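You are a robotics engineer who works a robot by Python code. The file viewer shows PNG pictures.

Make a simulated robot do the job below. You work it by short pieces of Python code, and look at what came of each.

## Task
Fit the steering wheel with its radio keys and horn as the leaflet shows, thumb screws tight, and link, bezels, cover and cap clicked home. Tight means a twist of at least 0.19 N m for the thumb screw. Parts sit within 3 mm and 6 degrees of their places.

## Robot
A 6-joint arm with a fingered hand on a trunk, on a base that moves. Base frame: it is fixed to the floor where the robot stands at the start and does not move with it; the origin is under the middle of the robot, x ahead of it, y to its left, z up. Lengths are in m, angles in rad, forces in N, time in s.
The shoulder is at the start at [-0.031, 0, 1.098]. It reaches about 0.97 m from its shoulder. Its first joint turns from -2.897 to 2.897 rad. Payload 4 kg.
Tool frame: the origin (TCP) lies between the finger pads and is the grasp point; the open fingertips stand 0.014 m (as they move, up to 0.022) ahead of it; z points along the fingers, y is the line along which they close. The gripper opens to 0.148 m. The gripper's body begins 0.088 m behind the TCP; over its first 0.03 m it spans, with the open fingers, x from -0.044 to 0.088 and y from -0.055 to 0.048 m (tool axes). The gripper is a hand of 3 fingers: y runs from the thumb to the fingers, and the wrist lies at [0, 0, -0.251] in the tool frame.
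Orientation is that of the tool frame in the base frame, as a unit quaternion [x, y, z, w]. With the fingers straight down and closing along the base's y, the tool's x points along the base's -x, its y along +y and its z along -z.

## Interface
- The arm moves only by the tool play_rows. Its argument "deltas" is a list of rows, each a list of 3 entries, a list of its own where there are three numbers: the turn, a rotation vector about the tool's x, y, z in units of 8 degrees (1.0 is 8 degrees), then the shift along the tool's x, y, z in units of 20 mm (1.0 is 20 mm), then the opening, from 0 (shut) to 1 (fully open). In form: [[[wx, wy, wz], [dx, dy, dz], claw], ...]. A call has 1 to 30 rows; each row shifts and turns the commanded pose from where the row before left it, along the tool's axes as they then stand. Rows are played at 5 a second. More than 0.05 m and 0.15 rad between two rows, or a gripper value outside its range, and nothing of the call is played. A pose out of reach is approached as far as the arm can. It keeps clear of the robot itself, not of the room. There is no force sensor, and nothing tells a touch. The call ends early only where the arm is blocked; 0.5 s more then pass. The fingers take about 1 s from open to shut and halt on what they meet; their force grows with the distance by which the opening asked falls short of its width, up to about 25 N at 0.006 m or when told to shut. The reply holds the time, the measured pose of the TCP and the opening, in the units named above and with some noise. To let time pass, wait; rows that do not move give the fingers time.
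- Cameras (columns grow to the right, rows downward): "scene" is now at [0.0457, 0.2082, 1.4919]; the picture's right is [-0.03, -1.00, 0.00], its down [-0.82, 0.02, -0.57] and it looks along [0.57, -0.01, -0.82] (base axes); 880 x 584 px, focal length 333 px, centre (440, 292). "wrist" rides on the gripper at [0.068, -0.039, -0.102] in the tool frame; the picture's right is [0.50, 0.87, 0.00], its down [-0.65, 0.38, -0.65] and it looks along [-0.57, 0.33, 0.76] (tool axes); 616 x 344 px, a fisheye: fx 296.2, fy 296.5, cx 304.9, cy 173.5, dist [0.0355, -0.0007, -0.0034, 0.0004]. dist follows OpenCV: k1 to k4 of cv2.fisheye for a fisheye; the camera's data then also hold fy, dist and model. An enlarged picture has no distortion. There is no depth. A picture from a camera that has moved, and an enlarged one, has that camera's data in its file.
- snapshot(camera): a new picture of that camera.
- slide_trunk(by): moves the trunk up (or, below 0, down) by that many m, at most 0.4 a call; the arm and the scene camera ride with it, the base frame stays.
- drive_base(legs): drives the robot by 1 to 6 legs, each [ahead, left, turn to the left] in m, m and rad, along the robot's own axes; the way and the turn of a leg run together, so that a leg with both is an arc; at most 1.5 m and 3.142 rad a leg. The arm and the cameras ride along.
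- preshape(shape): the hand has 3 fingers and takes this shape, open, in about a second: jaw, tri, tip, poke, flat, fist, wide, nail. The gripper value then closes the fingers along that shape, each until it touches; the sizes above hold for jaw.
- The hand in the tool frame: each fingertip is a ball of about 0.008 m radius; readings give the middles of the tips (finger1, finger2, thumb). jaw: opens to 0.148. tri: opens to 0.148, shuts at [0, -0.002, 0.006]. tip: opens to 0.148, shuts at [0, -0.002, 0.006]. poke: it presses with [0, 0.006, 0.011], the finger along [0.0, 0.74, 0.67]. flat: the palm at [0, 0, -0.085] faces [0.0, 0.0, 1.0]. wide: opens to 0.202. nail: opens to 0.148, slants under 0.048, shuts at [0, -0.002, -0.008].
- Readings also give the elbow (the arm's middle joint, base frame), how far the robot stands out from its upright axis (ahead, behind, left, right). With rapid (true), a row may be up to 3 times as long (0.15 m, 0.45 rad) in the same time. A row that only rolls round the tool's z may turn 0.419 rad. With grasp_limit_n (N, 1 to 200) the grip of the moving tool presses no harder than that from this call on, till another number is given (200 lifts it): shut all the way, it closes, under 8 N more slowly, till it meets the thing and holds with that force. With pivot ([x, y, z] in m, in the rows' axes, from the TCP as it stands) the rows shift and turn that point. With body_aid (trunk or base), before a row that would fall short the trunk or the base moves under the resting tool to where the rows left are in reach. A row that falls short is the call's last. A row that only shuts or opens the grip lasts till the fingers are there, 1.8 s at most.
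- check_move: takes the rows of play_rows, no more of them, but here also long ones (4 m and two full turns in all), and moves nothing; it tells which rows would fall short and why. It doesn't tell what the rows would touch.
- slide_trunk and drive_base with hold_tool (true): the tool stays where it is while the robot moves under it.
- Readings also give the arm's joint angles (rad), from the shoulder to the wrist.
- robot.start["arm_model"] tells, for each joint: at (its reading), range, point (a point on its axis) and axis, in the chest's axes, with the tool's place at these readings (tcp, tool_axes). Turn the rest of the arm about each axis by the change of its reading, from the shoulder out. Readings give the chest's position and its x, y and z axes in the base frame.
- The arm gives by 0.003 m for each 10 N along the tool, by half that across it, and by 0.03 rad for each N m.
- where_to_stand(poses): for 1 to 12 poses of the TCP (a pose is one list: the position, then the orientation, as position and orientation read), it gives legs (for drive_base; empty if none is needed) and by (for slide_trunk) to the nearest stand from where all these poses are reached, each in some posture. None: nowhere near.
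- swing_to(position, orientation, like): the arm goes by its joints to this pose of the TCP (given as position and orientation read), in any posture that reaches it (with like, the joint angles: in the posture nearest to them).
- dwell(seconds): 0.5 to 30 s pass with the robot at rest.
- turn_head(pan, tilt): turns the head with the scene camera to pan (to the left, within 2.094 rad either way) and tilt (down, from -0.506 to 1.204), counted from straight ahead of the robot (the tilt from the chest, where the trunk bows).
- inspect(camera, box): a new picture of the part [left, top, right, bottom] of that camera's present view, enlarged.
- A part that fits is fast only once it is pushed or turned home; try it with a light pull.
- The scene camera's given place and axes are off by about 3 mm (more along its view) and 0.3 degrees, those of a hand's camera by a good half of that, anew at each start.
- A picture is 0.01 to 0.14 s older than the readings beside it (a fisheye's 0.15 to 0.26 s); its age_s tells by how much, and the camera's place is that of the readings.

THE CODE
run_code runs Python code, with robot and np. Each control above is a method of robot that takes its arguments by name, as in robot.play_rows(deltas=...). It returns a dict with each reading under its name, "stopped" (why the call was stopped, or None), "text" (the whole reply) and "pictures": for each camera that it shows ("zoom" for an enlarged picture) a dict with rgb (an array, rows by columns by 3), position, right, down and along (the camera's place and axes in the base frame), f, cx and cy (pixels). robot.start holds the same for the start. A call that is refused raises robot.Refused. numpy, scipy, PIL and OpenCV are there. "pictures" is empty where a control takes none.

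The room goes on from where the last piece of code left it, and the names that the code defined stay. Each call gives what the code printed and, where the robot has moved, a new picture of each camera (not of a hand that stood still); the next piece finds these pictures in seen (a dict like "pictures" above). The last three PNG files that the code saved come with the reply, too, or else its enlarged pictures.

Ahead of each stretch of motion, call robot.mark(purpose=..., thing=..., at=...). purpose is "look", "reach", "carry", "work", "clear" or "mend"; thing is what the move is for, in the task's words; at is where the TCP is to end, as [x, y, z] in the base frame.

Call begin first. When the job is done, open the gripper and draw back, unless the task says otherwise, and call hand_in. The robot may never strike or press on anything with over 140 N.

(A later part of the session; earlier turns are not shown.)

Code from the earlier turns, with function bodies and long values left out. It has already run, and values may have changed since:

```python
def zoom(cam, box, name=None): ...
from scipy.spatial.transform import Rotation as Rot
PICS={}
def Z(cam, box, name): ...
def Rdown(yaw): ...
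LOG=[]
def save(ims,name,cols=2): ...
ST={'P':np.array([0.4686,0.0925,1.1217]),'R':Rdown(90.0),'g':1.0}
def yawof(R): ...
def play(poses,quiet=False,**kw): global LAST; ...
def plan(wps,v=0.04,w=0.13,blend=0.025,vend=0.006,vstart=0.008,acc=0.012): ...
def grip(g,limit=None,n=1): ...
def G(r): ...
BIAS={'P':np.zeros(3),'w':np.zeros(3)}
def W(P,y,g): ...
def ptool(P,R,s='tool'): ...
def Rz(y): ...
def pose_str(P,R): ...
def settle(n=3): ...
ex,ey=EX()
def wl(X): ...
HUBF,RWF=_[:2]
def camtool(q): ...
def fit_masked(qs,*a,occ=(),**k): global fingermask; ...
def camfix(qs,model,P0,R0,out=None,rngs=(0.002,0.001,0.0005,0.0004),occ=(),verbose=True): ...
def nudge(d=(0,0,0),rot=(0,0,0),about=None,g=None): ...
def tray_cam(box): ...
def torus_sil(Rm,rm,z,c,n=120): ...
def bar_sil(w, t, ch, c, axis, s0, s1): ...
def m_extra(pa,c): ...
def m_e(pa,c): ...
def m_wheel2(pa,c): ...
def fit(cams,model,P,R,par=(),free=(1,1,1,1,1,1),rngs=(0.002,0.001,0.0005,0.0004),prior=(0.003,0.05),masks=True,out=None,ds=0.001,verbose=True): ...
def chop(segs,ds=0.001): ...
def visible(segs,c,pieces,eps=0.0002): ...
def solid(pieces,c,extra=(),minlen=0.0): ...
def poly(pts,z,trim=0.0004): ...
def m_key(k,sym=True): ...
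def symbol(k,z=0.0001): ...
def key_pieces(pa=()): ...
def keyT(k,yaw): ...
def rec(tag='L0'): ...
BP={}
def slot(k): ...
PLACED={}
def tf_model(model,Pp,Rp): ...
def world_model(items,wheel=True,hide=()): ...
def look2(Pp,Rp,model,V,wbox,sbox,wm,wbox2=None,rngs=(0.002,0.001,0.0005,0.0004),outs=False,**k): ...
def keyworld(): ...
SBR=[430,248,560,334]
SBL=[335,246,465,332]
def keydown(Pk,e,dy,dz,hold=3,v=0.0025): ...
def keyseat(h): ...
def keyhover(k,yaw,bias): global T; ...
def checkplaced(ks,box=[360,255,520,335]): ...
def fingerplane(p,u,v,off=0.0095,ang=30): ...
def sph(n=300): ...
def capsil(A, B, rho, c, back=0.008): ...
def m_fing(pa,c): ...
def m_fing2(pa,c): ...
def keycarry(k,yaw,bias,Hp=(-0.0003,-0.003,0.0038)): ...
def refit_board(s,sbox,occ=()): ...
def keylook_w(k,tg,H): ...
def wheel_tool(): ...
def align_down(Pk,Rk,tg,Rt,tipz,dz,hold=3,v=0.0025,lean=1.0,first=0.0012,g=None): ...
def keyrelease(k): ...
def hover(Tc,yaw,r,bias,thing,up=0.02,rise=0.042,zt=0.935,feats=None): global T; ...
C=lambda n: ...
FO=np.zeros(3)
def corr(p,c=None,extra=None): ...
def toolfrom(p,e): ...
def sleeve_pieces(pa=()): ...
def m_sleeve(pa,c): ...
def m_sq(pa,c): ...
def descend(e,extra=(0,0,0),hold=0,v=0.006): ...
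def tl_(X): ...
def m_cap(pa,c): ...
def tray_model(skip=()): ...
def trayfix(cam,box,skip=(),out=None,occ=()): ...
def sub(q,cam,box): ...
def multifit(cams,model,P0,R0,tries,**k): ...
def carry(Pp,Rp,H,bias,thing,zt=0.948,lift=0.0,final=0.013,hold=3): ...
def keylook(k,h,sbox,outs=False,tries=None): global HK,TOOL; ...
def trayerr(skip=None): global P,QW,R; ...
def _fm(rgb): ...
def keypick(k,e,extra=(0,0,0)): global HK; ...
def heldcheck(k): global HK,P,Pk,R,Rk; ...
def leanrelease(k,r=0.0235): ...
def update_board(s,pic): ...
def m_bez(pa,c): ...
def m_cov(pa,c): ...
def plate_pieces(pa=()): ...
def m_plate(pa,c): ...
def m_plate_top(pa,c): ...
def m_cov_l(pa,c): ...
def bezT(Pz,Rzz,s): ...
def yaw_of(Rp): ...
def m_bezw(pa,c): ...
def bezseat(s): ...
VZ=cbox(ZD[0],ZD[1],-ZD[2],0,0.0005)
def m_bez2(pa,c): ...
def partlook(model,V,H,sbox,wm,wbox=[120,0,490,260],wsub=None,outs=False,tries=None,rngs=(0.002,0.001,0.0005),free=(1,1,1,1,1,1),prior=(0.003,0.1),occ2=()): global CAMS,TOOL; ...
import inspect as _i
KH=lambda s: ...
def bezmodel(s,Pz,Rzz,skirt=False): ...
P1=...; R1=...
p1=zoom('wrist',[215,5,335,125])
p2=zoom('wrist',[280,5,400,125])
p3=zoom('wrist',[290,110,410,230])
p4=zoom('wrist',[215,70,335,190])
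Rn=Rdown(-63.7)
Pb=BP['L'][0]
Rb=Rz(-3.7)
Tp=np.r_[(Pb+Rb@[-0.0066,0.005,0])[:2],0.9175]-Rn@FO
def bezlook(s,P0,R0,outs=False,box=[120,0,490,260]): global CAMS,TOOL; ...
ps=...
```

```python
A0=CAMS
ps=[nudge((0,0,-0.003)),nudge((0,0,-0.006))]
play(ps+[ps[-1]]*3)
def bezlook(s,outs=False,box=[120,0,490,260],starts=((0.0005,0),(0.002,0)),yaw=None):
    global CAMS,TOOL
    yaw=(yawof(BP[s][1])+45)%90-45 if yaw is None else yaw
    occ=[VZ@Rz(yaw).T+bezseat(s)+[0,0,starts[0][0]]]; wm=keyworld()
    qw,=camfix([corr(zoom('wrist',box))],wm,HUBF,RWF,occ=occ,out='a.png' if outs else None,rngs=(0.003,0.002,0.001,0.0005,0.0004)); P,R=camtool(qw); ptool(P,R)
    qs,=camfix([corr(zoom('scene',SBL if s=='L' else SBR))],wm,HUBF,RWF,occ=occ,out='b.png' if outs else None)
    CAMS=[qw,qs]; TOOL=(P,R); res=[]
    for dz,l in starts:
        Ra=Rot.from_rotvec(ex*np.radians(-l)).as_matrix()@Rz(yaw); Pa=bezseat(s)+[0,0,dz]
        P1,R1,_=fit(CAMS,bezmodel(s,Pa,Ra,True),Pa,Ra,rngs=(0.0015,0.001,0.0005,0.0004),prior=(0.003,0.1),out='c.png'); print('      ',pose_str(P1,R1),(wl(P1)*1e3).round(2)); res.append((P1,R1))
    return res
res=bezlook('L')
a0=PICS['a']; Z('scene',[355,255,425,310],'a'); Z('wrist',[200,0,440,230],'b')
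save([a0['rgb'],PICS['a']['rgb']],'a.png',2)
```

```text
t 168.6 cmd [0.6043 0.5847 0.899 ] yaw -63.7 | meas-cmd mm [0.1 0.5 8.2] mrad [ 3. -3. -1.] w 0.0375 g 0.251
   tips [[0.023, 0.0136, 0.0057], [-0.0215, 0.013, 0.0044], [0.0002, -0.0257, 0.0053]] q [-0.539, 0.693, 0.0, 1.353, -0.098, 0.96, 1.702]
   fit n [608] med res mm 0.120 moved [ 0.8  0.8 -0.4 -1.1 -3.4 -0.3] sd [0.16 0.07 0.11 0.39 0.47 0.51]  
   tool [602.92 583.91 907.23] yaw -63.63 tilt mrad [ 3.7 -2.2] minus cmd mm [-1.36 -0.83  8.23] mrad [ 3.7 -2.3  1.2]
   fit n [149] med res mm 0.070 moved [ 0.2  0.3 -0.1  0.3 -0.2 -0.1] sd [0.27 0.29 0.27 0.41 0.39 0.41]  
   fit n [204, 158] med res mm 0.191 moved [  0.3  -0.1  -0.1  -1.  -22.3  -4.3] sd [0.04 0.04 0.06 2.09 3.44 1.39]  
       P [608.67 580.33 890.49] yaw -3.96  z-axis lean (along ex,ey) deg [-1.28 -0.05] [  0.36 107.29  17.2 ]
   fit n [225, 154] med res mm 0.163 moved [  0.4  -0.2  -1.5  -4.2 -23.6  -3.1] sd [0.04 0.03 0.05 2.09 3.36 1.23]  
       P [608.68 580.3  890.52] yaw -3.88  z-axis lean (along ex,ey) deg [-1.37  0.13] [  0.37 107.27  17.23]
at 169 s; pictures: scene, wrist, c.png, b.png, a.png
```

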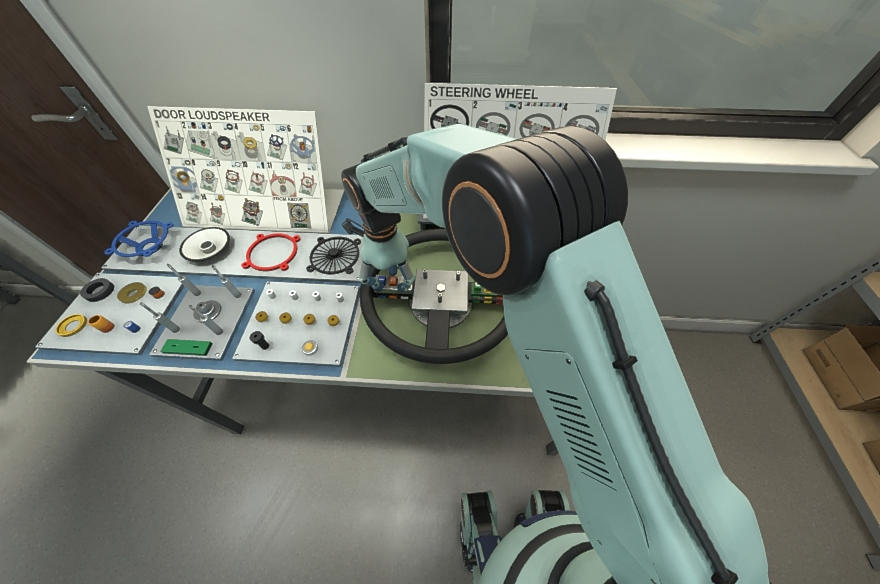

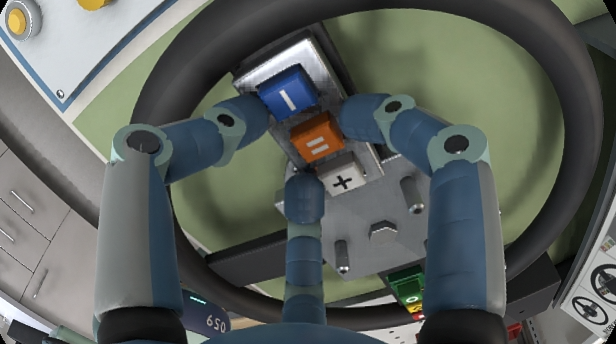

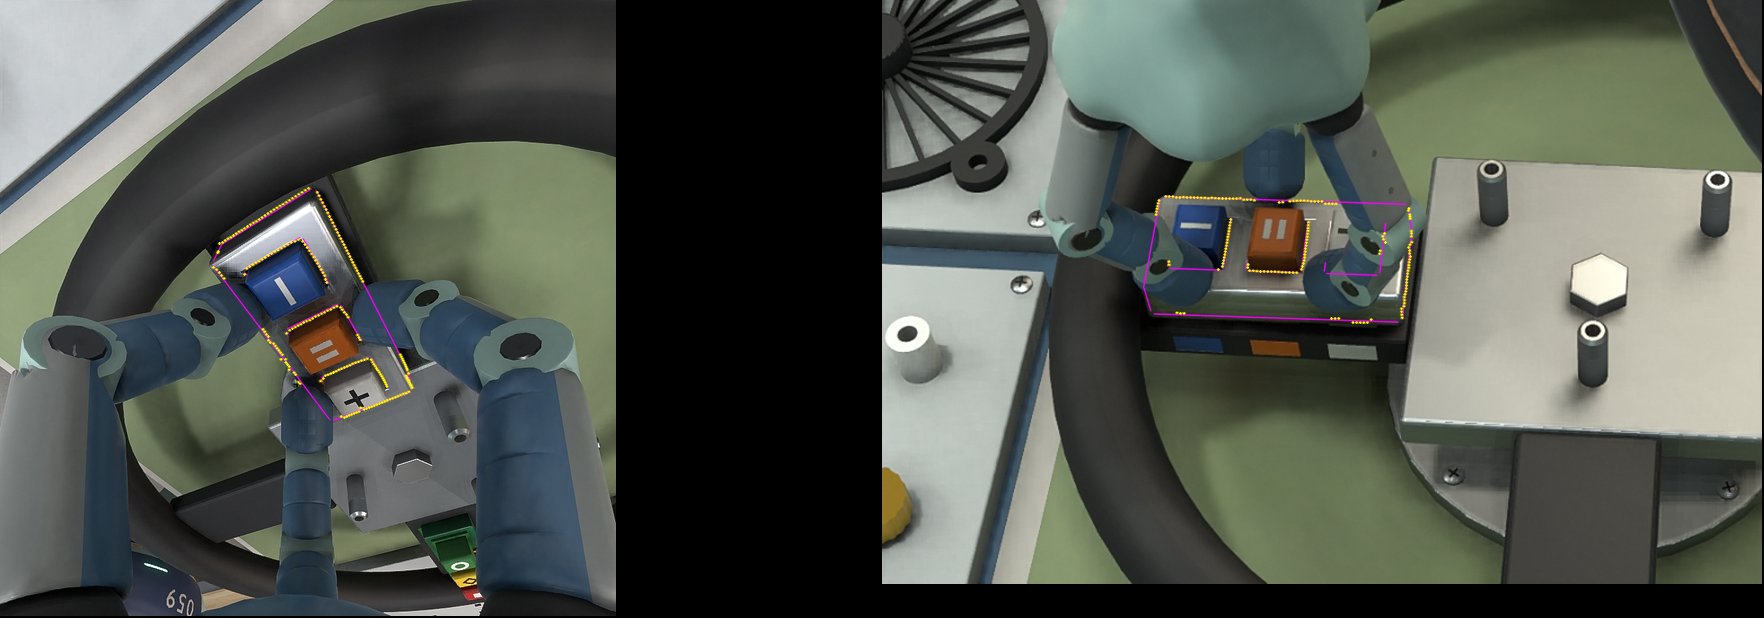

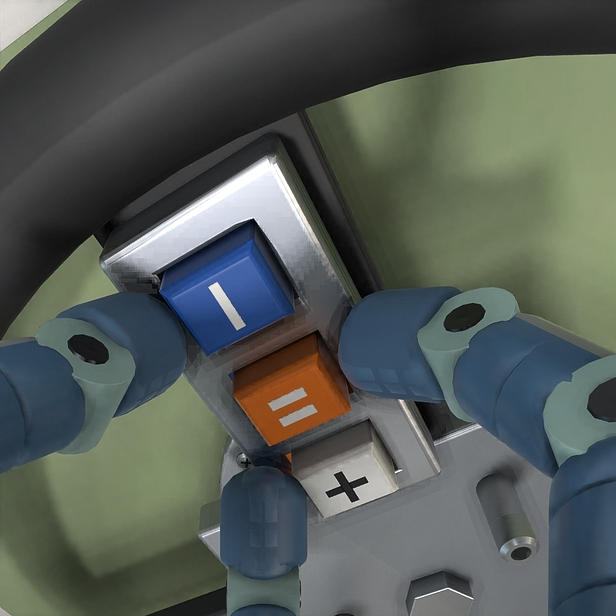

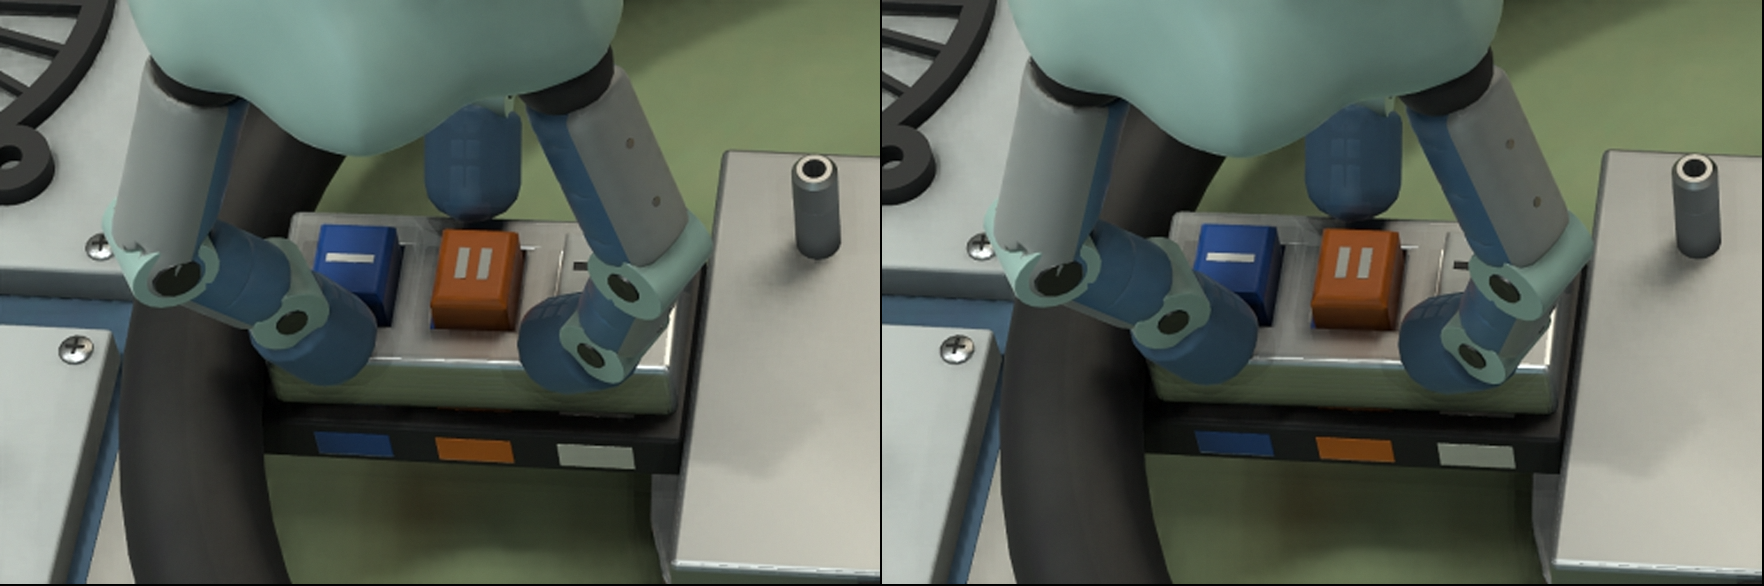

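```python
Tg=np.r_[(Pb+Rb@[-0.00985,-0.005,0])[:2],0.8935]
robot.mark(purpose='work',thing='left bezel',at=Tg.tolist())
play([nudge((0,0,0.005)),nudge((0,0,0.0105))],quiet=True)
a=W(Tg,Rn,G(0.040))
ps=[(ST['P'],ST['R'],G(0.036)),(np.r_[(0.4*ST['P']+0.6*a[0])[:2],ST['P'][2]],ST['R'],G(0.040)),(np.r_[a[0][:2],ST['P'][2]-0.002],ST['R'],G(0.040))]
z0=ps[-1][0][2]; ps+=[(np.r_[a[0][:2],z0+(a[0][2]-z0)*u],ST['R'],G(0.040)) for u in (0.35,0.75,1,1)]
play(ps,quiet=True)
grip(0,limit=6); play(settle(3))
res=bezlook('L',starts=((0.0005,0),)); z_before=TOOL[0][2]
play([nudge((0,0,0.0015)),nudge((0,0,0.003))]+[nudge((0,0,0.003))]*3)
res=bezlook('L',starts=((0.0005,0),(0.003,0))); print('tool rose',(TOOL[0][2]-z_before)*1e3)
Z('scene',[355,255,425,310],'a'); Z('wrist',[200,0,440,230],'b')
```

```text
t 172.3 cmd [0.5999 0.577  0.8945] yaw -63.7 | meas-cmd mm [-0.3 -0.4  0. ] mrad [1. 2. 1.] w 0.0524 g 0
   tips [[0.0334, 0.0184, 0.0052], [-0.0273, 0.0137, 0.0072], [0.0001, -0.0351, 0.0062]] q [-0.529, 0.691, 0.0, 1.398, -0.096, 0.923, 1.695]
t 173.4 cmd [0.5999 0.577  0.8945] yaw -63.7 | meas-cmd mm [-2.8 -1.  -1.1] mrad [-2.  1. -3.] w 0.0479 g 0
   tips [[0.0334, 0.0184, 0.0052], [-0.0236, 0.0102, 0.0083], [0.0001, -0.0351, 0.0062]] q [-0.529, 0.691, 0.0, 1.398, -0.096, 0.925, 1.696]
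   fit n [551] med res mm 0.124 moved [ 0.3  0.1 -1.  -1.4 -3.9 -2.2] sd [0.15 0.07 0.1  0.42 0.51 0.54]  
   tool [596.96 575.61 894.69] yaw -63.76 tilt mrad [1.6 7.1] minus cmd mm [-2.91 -1.41  0.19] mrad [ 1.6  7.1 -1. ]
   fit n [127] med res mm 0.068 moved [ 0.1  0.3 -0.   0.3 -0.2  0. ] sd [0.27 0.29 0.27 0.42 0.4  0.42]  
   fit n [233, 156] med res mm 0.203 moved [  0.3   0.    0.1   4.1 -42.5  -1.8] sd [0.03 0.04 0.06 2.24 3.18 1.01]  
       P [608.66 580.5  890.7 ] yaw -3.82  z-axis lean (along ex,ey) deg [-2.41 -0.44] [  0.34 107.46  17.41]
t 176.4 cmd [0.5999 0.577  0.8975] yaw -63.7 | meas-cmd mm [-2.5 -1.3 -0.5] mrad [-2.  1. -3.] w 0.038 g 0
   tips [[0.0334, 0.0184, 0.0052], [-0.015, 0.0011, 0.0077], [0.0002, -0.0284, 0.0048]] q [-0.529, 0.686, 0.0, 1.4, -0.096, 0.93, 1.695]
   fit n [568] med res mm 0.129 moved [ 1.5 -1.  -0.6 -2.5 -3.8  0. ] sd [0.16 0.07 0.11 0.44 0.54 0.54]  
   tool [596.52 574.86 896.9 ] yaw -63.71 tilt mrad [0.3 8.4] minus cmd mm [-3.35 -2.17 -0.6 ] mrad [ 0.3  8.4 -0.2]
   fit n [140] med res mm 0.066 moved [ 0.1  0.3 -0.1  0.3 -0.2 -0. ] sd [0.27 0.29 0.27 0.42 0.4  0.42]  
   fit n [206, 165] med res mm 0.155 moved [  1.3   0.6   1.9  -4.2  53.3 -11.5] sd [0.04 0.03 0.07 2.57 3.39 1.09]  
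       P [609.58 581.11 892.48] yaw -4.38  z-axis lean (along ex,ey) deg [3.02 0.48] [  1.2  108.14  19.18]
   fit n [225, 135] med res mm 0.139 moved [  1.2   0.4   0.1 -36.   46.9  -9.6] sd [0.03 0.04 0.06 2.39 3.01 1.14]  
       P [609.53 580.84 893.19] yaw -4.31  z-axis lean (along ex,ey) deg [2.51 2.27] [  1.17 107.87  19.9 ]
tool rose 2.21141788429291
at 176 s; pictures: scene, wrist, c.png, a.png, b.png
```

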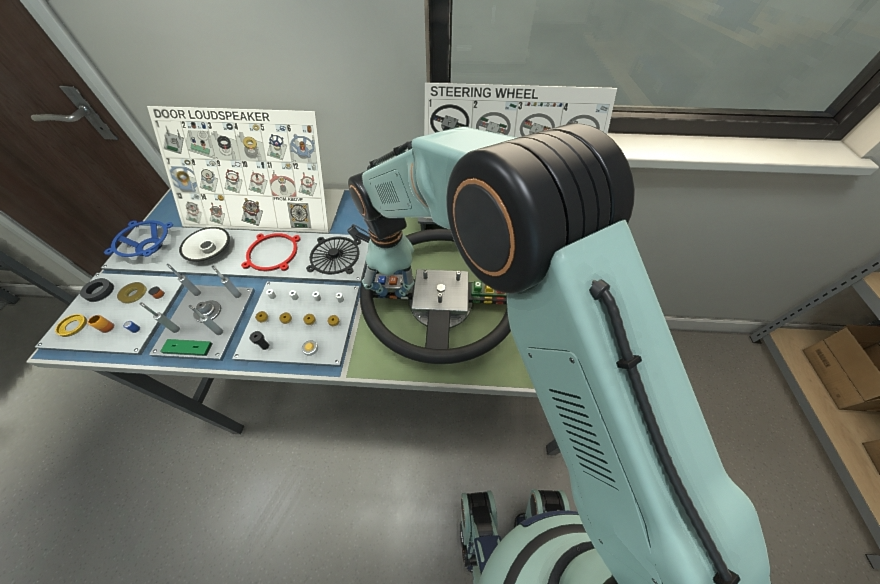

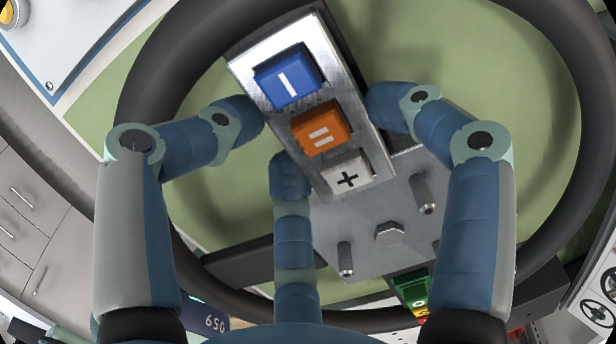

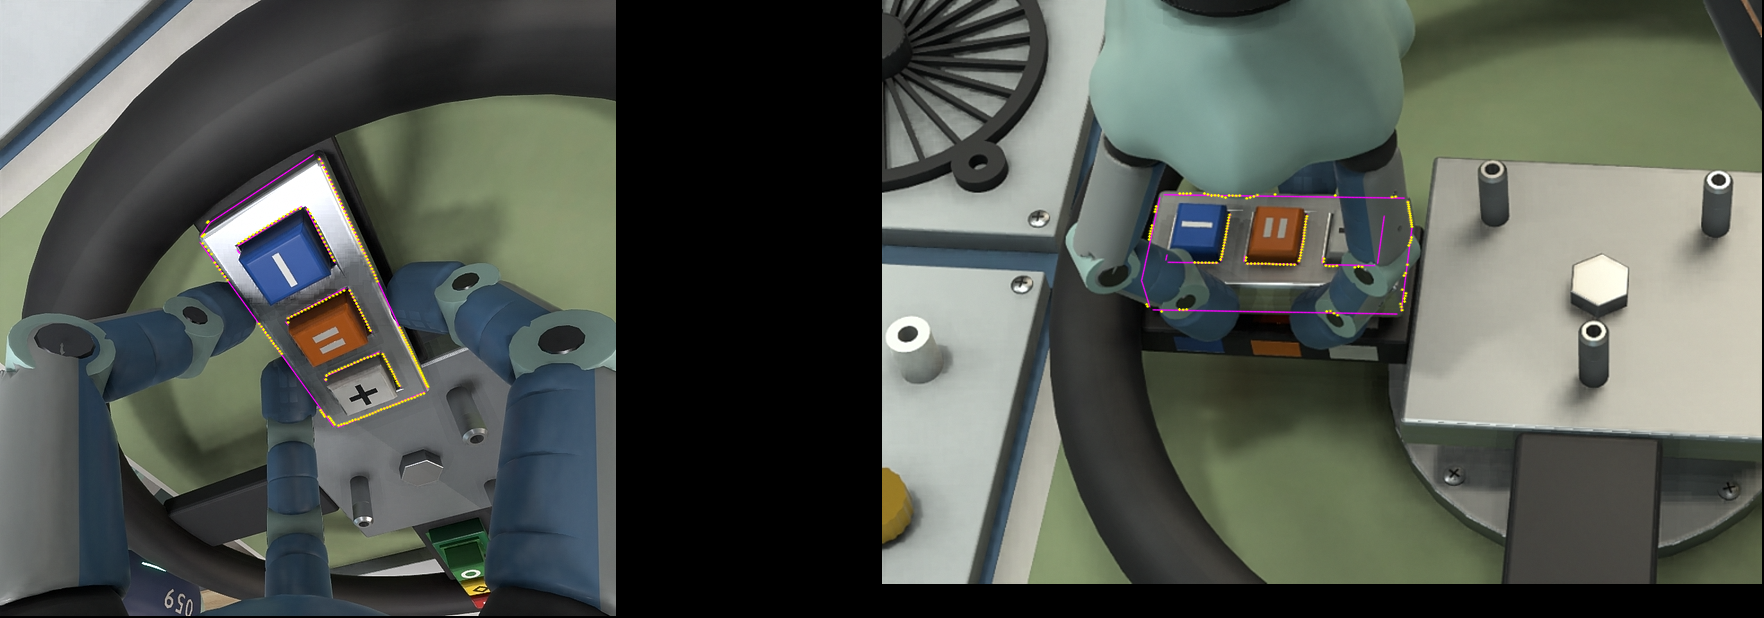

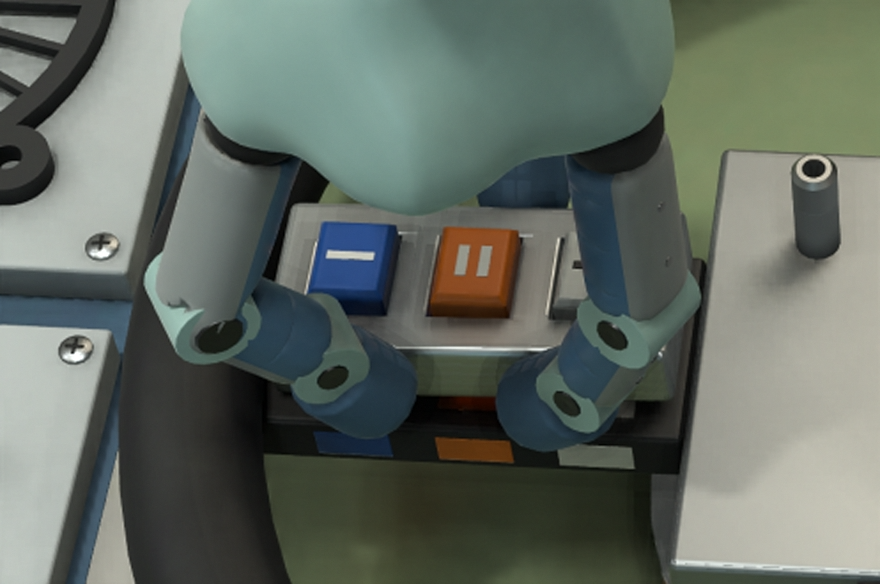

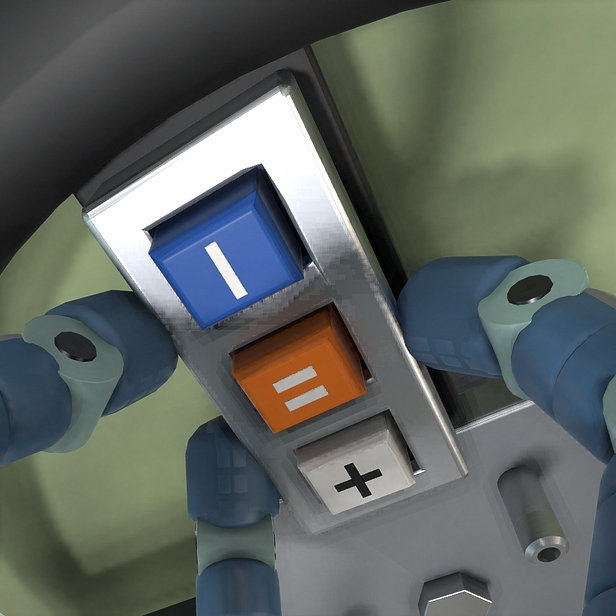

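```python
print([(k,v[2]) for k,v in PLACED.items()])
for l in LOG[-9:]: print(l['time_s'],(np.array(l['position'])-l['cmd'][0]).round(4),l['width'],l['fingertips'])
```

```text
[('kRe', <function m_key.<locals>.<lambda> at 0x7f59875e0fe0>), ('kYe', <function m_key.<locals>.<lambda> at 0x7f5987694360>), ('kGr', <function m_key.<locals>.<lambda> at 0x7f59875b0ae0>), ('kBl', <function m_key.<locals>.<lambda> at 0x7f59876518a0>), ('kOr', <function m_key.<locals>.<lambda> at 0x7f59875b1940>), ('kWh', <function m_key.<locals>.<lambda> at 0x7f59875b1b20>)]
162.7 [-0.0004 -0.0007  0.0002] 0.064 [[0.0345, 0.0201, 0.0066], [-0.0346, 0.0199, 0.0056], [0.0, -0.0396, 0.0066]]
165.5 [-0.0011 -0.0001 -0.0009] 0.0374 [[0.023, 0.0136, 0.0057], [-0.0226, 0.0135, 0.0059], [0.0002, -0.0257, 0.0053]]
167.4 [-0.0001  0.0004  0.0024] 0.0374 [[0.023, 0.0136, 0.0057], [-0.0226, 0.0135, 0.0059], [0.0002, -0.0257, 0.0053]]
168.6 [0.0001 0.0005 0.0082] 0.0375 [[0.023, 0.0136, 0.0057], [-0.0215, 0.013, 0.0044], [0.0002, -0.0257, 0.0053]]
169.2 [-0.0003 -0.0015 -0.0017] 0.0353 [[0.023, 0.0143, 0.0062], [-0.0245, 0.0132, 0.0073], [-0.0004, -0.0276, 0.0051]]
171.2 [ 0.0001 -0.0003 -0.0004] 0.0638 [[0.035, 0.0204, 0.006], [-0.0349, 0.0207, 0.0055], [0.0002, -0.0392, 0.0054]]
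172.3 [-0.0003 -0.0004  0.    ] 0.0524 [[0.0334, 0.0184, 0.0052], [-0.0273, 0.0137, 0.0072], [0.0001, -0.0351, 0.0062]]
173.4 [-0.0028 -0.001  -0.0011] 0.0479 [[0.0334, 0.0184, 0.0052], [-0.0236, 0.0102, 0.0083], [0.0001, -0.0351, 0.0062]]
176.4 [-0.0025 -0.0013 -0.0005] 0.038 [[0.0334, 0.0184, 0.0052], [-0.015, 0.0011, 0.0077], [0.0002, -0.0284, 0.0048]]
at 176 s; pictures: none, as the robot has not moved
```

```python
def keytops(s,zmin=-0.005):
    ks={'L':['kBl','kOr','kWh'],'R':['kGr','kYe','kRe']}[s]; Pb,Rb_=BP[s]
    def f(pa,c):
        S=[]
        for k in ks:
            Pk,Rk,m=PLACED[k]; Pl=Pk-Pb; cl=Rk.T@(c-Pl)
            S+=[(Rk@a+Pl,Rk@b+Pl) for a,b in chop(m((),cl),0.0012) if min(a[2],b[2])>zmin]
        return S
    return f
for nm,cams in (('press',A0),('now',CAMS)):
    P1,R1,_=fit(cams,keytops('L'),BP['L'][0],np.eye(3),rngs=(0.0015,0.001,0.0005,0.0004),prior=(0.003,0.05),out=nm[0]+'.png'); print(nm,pose_str(P1,R1),(wl(P1)*1e3).round(2))
```

```text
fit n [192, 161] med res mm 0.105 moved [-0.2 -0.4 -0.3 -1.8 14.7 -4.9] sd [0.1  0.04 0.04 2.18 7.33 1.59]  
press P [608.12 580.08 883.42] yaw -0.28  z-axis lean (along ex,ey) deg [0.83 0.17] [ -0.17 106.99  10.12]
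   fit n [212, 160] med res mm 0.098 moved [  0.5  -0.4  -0.4  -6.1  11.  -13.9] sd [0.11 0.04 0.04 2.02 7.4  1.46]  
now P [608.78 580.06 883.29] yaw -0.80  z-axis lean (along ex,ey) deg [0.6 0.4] [  0.49 107.04  10.  ]
at 176 s; pictures: p.png, n.png
```

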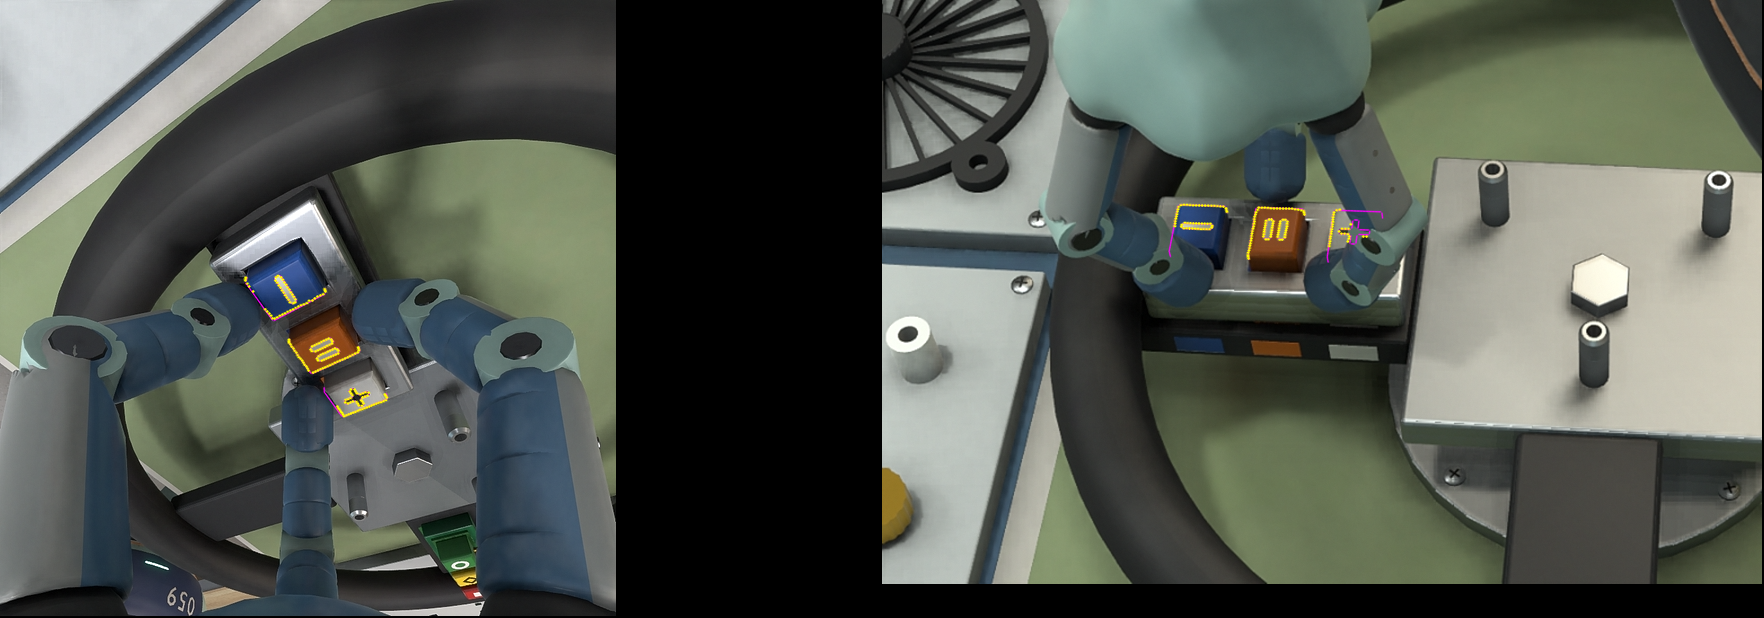

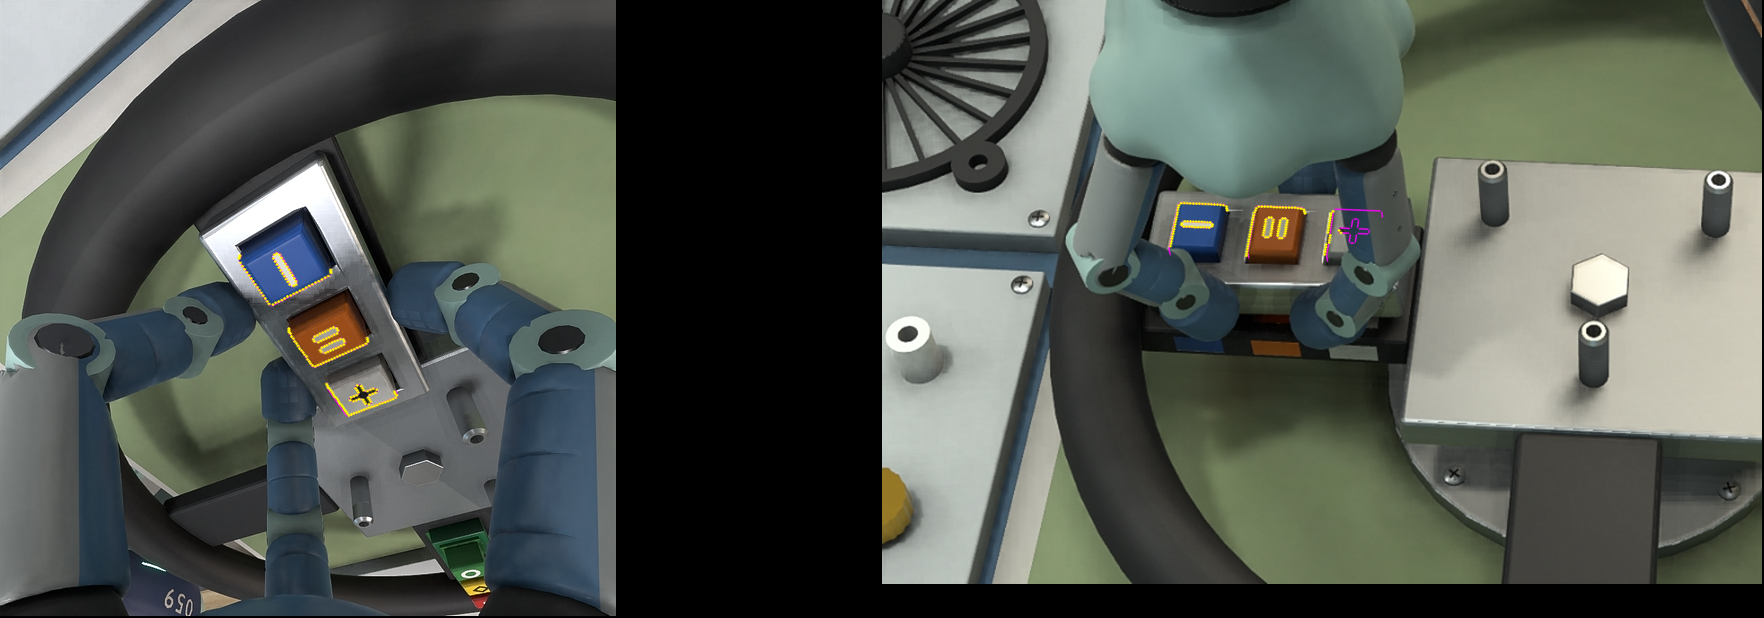

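```python
robot.mark(purpose='mend',thing='left bezel',at=Tg.tolist())
grip(G(0.040),limit=25)
play([nudge((0.0013,0.0005,-0.002)),nudge((0.0013,0.0005,-0.003))]+[nudge((0.0013,0.0005,-0.003))]*2)
res=bezlook('L',starts=((0.0005,0),(0.002,0),(0.003,0)))
P1,R1,_=fit(CAMS,keytops('L'),BP['L'][0],np.eye(3),rngs=(0.0015,0.001,0.0005,0.0004),prior=(0.003,0.05)); print('keys',pose_str(P1,R1),(wl(P1)*1e3).round(2))
Z('scene',[355,255,425,310],'a'); Z('wrist',[200,0,440,230],'b')
```

```text
t 177.7 cmd [0.5999 0.577  0.8975] yaw -63.7 | meas-cmd mm [-0.1 -1.9 -0.3] mrad [ 1.  2. -1.] w 0.0665 g 0.432
   tips [[0.0344, 0.0201, 0.0058], [-0.0358, 0.0215, 0.0048], [-0.0005, -0.0406, 0.0062]] q [-0.529, 0.686, 0.0, 1.398, -0.096, 0.927, 1.693]
t 178.6 cmd [0.6012 0.5774 0.8945] yaw -63.7 | meas-cmd mm [-0.9 -1.3  0.1] mrad [ 1.  2. -1.] w 0.0641 g 0.432
   tips [[0.0344, 0.0201, 0.0058], [-0.0352, 0.0194, 0.0053], [0.0002, -0.0405, 0.0065]] q [-0.529, 0.695, 0.0, 1.389, -0.096, 0.927, 1.693]
   fit n [568] med res mm 0.127 moved [ 1.2 -0.3 -0.1 -1.5 -4.7 -0.6] sd [0.16 0.07 0.11 0.43 0.49 0.56]  
   tool [599.42 576.91 894.6 ] yaw -63.62 tilt mrad [2.9 5.8] minus cmd mm [-1.79 -0.5   0.1 ] mrad [2.9 5.8 1.4]
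   fit n [132] med res mm 0.062 moved [ 0.1  0.3  0.1  0.3 -0.2 -0.1] sd [0.27 0.29 0.27 0.41 0.4  0.41]  
   fit n [252, 181] med res mm 0.144 moved [  0.1  -0.2  -0.   25.2 -65.7   3.1] sd [0.04 0.03 0.06 2.56 3.54 1.01]  
       P [608.44 580.32 890.56] yaw -3.58  z-axis lean (along ex,ey) deg [-3.62 -1.76] [  0.12 107.26  17.27]
   fit n [261, 183] med res mm 0.167 moved [  0.2  -0.2  -1.1  18.6 -60.5   4.1] sd [0.04 0.03 0.06 2.61 3.56 0.99]  
       P [608.54 580.3  890.97] yaw -3.51  z-axis lean (along ex,ey) deg [-3.36 -1.36] [  0.23 107.25  17.67]
   fit n [278, 158] med res mm 0.189 moved [  0.7  -0.3  -1.5   2.4 -24.    5.5] sd [0.04 0.04 0.06 1.69 2.94 0.98]  
       P [609.02 580.21 891.59] yaw -3.39  z-axis lean (along ex,ey) deg [-1.36 -0.26] [  0.71 107.21  18.3 ]
   fit n [212, 202] med res mm 0.093 moved [  0.4  -0.5  -0.3  -6.    0.7 -11.1] sd [0.09 0.04 0.04 2.   6.73 1.31]  
keys P [608.68 579.95 883.33] yaw -0.63  z-axis lean (along ex,ey) deg [0.01 0.35] [  0.4  106.92  10.04]
at 179 s; pictures: scene, wrist, c.png, a.png, b.png
```

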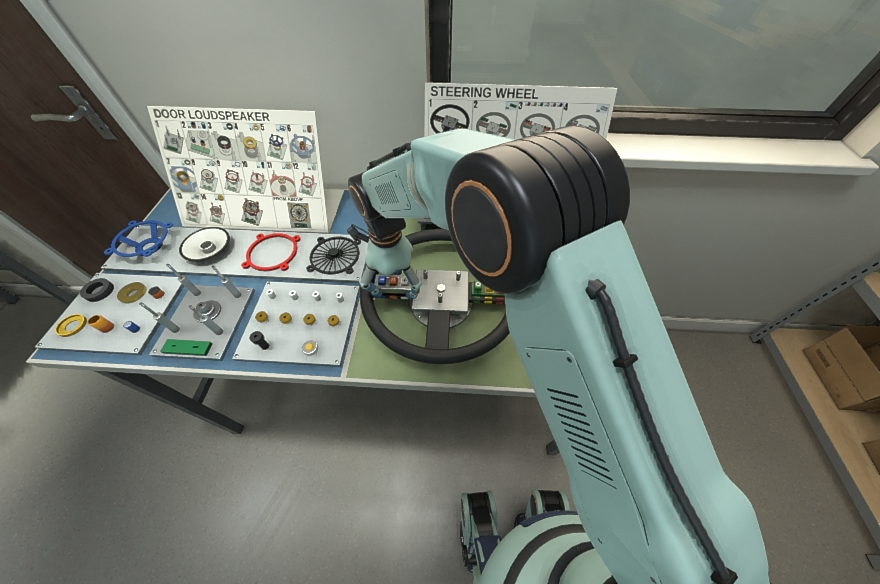

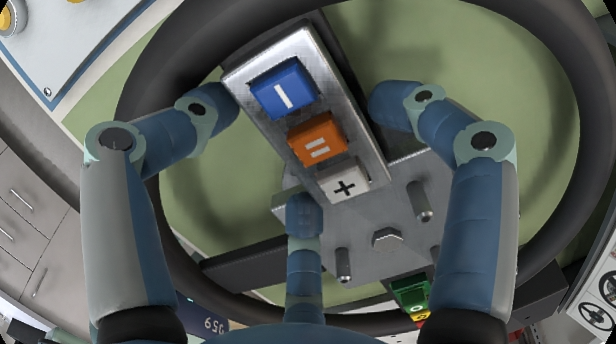

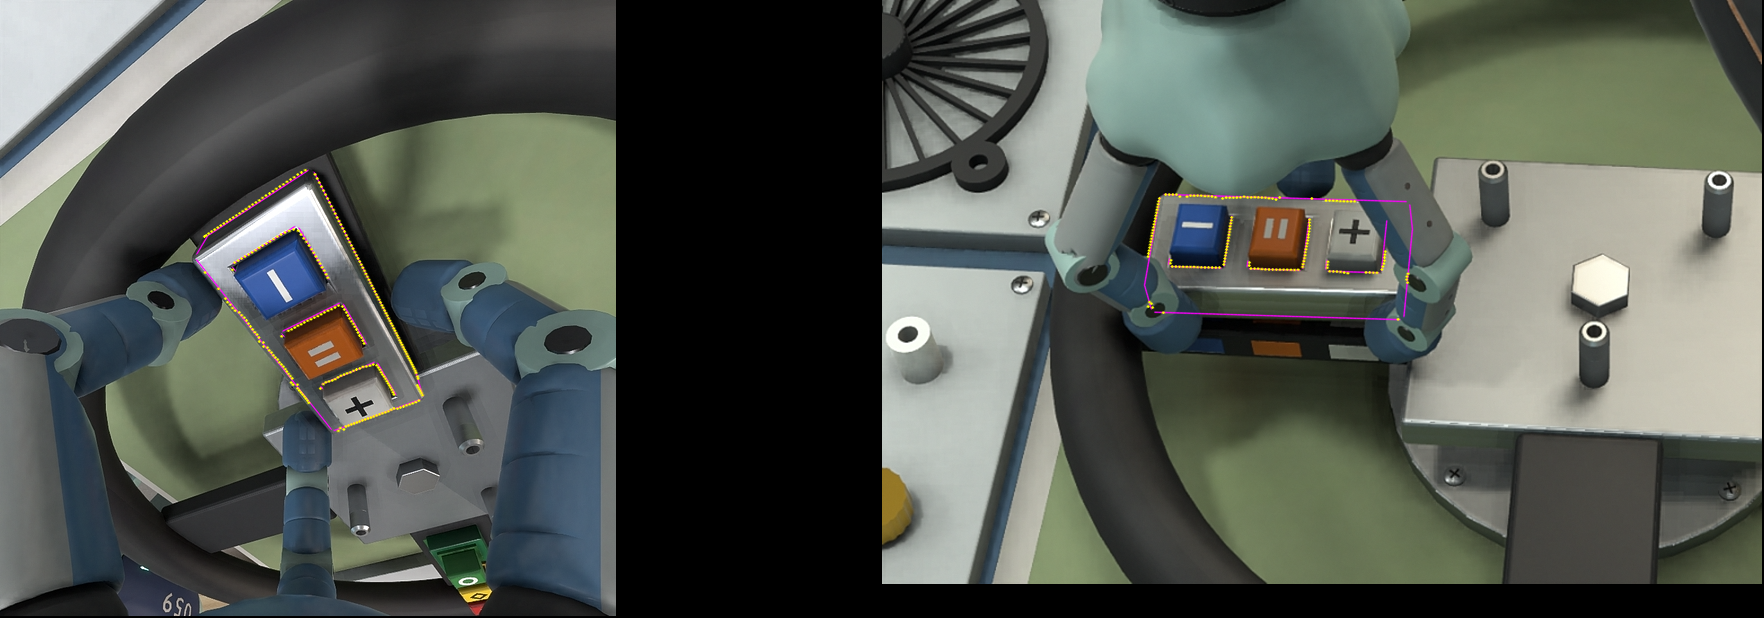

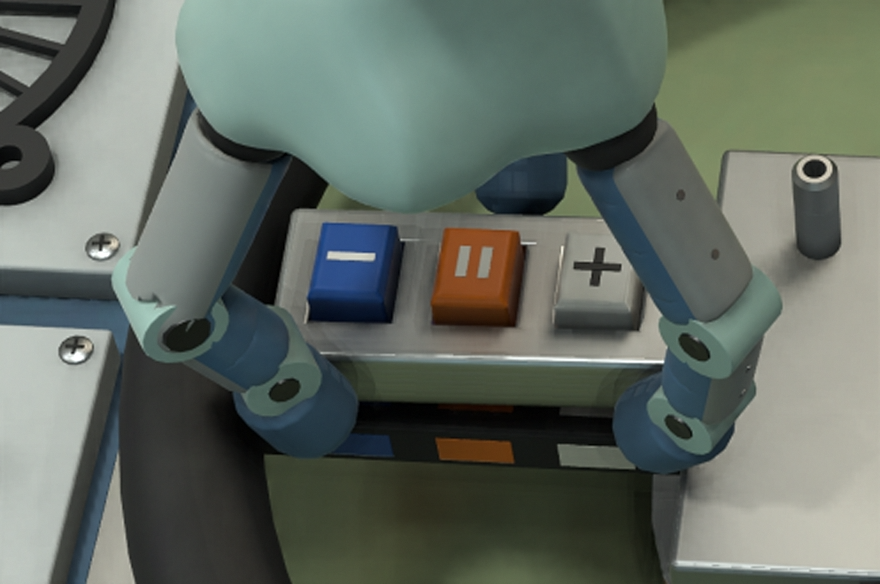

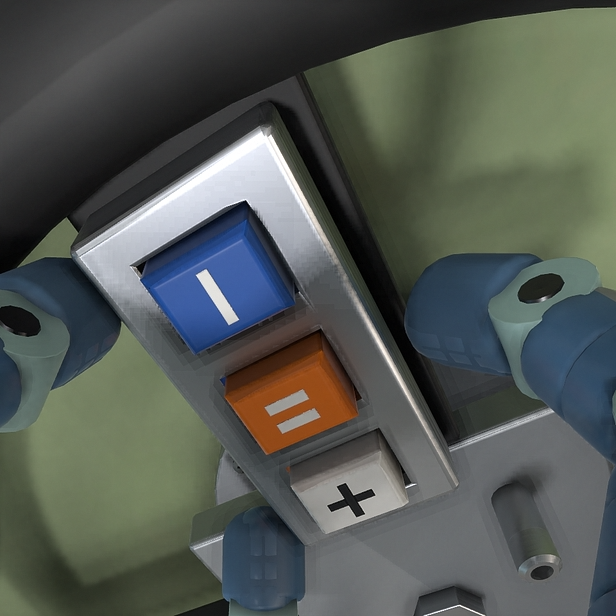

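```python
N0=CAMS
for nm,cams in (('press',A0),('now',N0)):
    for dx in (0.0,0.001):
      for dz in (0,0.001,0.002):
        Ra=Rz(-3.8); Pa=bezseat('L')+[0,0,dz]+ex*dx
        P1,R1,_=fit(cams,bezmodel('L',Pa,Ra,True),Pa,Ra,rngs=(0.001,0.0005,0.0004),prior=(0.003,0.1),free=(1,1,1,0,0,1),out=nm[0]+'.png' if dz==0.001 else None); print(nm,dx,dz,'      ',pose_str(P1,R1)[:40],(wl(P1)*1e3).round(2))
```

```text
fit n [194, 168] med res mm 0.240 moved [  0.2  -0.1   0.5   0.    0.  -15. ] sd [0.04 0.04 0.06 1.47]  
press 0.0 0        P [608.51 580.34 890.57] yaw -4.66  z-ax [  0.2  107.29  17.28]
   fit n [195, 161] med res mm 0.216 moved [  0.3  -0.2  -0.6   0.    0.  -12.6] sd [0.04 0.04 0.06 1.4 ]  
press 0.0 0.001        P [608.59 580.33 890.52] yaw -4.52  z-ax [  0.27 107.28  17.23]
   fit n [213, 161] med res mm 0.203 moved [  0.3  -0.2  -1.5   0.    0.  -11.2] sd [0.04 0.04 0.06 1.41]  
press 0.0 0.002        P [608.62 580.31 890.58] yaw -4.44  z-ax [  0.31 107.27  17.29]
   fit n [194, 141] med res mm 0.210 moved [-0.6 -0.   0.5  0.   0.  -8.7] sd [0.04 0.04 0.06 1.33]  
press 0.001 0        P [608.71 580.35 890.61] yaw -4.30  z-ax [  0.4  107.32  17.32]
   fit n [192, 173] med res mm 0.276 moved [-0.4 -0.  -0.4  0.   0.  -1.1] sd [0.04 0.04 0.06 1.48]  
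press 0.001 0.001        P [608.94 580.35 890.7 ] yaw -3.86  z-ax [  0.62 107.33  17.41]
   fit n [211, 168] med res mm 0.218 moved [-0.3 -0.  -1.2  0.   0.   0.1] sd [0.04 0.04 0.06 1.27]  
press 0.001 0.002        P [608.97 580.37 890.88] yaw -3.79  z-ax [  0.65 107.35  17.59]
   fit n [231, 143] med res mm 0.231 moved [ 0.6 -0.1 -0.2  0.   0.   6.8] sd [0.04 0.03 0.07 1.77]  
now 0.0 0        P [608.97 580.38 889.84] yaw -3.41  z-ax [  0.65 107.37  16.55]
   fit n [237, 180] med res mm 0.292 moved [  0.1  -0.1   0.8   0.    0.  -17. ] sd [0.03 0.04 0.06 1.23]  
now 0.0 0.001        P [608.38 580.34 891.88] yaw -4.77  z-ax [  0.07 107.27  18.58]
   fit n [256, 154] med res mm 0.256 moved [ 0.3  0.1 -0.1  0.   0.  -5.8] sd [0.03 0.04 0.05 1.45]  
now 0.0 0.002        P [608.66 580.62 891.95] yaw -4.13  z-ax [  0.32 107.58  18.66]
   fit n [207, 120] med res mm 0.183 moved [-0.   0.1  1.   0.   0.   8.1] sd [0.03 0.03 0.08 1.07]  
now 0.001 0        P [609.31 580.54 891.08] yaw -3.33  z-ax [  0.98 107.56  17.79]
   fit n [234, 121] med res mm 0.248 moved [ 0.  -0.2  0.4  0.   0.   7.8] sd [0.03 0.04 0.07 1.09]  
now 0.001 0.001        P [609.34 580.18 891.52] yaw -3.35  z-ax [  1.04 107.2   18.22]
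   fit n [253, 120] med res mm 0.207 moved [ 0.  -0.2 -0.6  0.   0.   7.8] sd [0.03 0.04 0.06 1.08]  
now 0.001 0.002        P [609.34 580.17 891.48] yaw -3.35  z-ax [  1.04 107.19  18.19]
at 179 s; pictures: p.png, n.png
```

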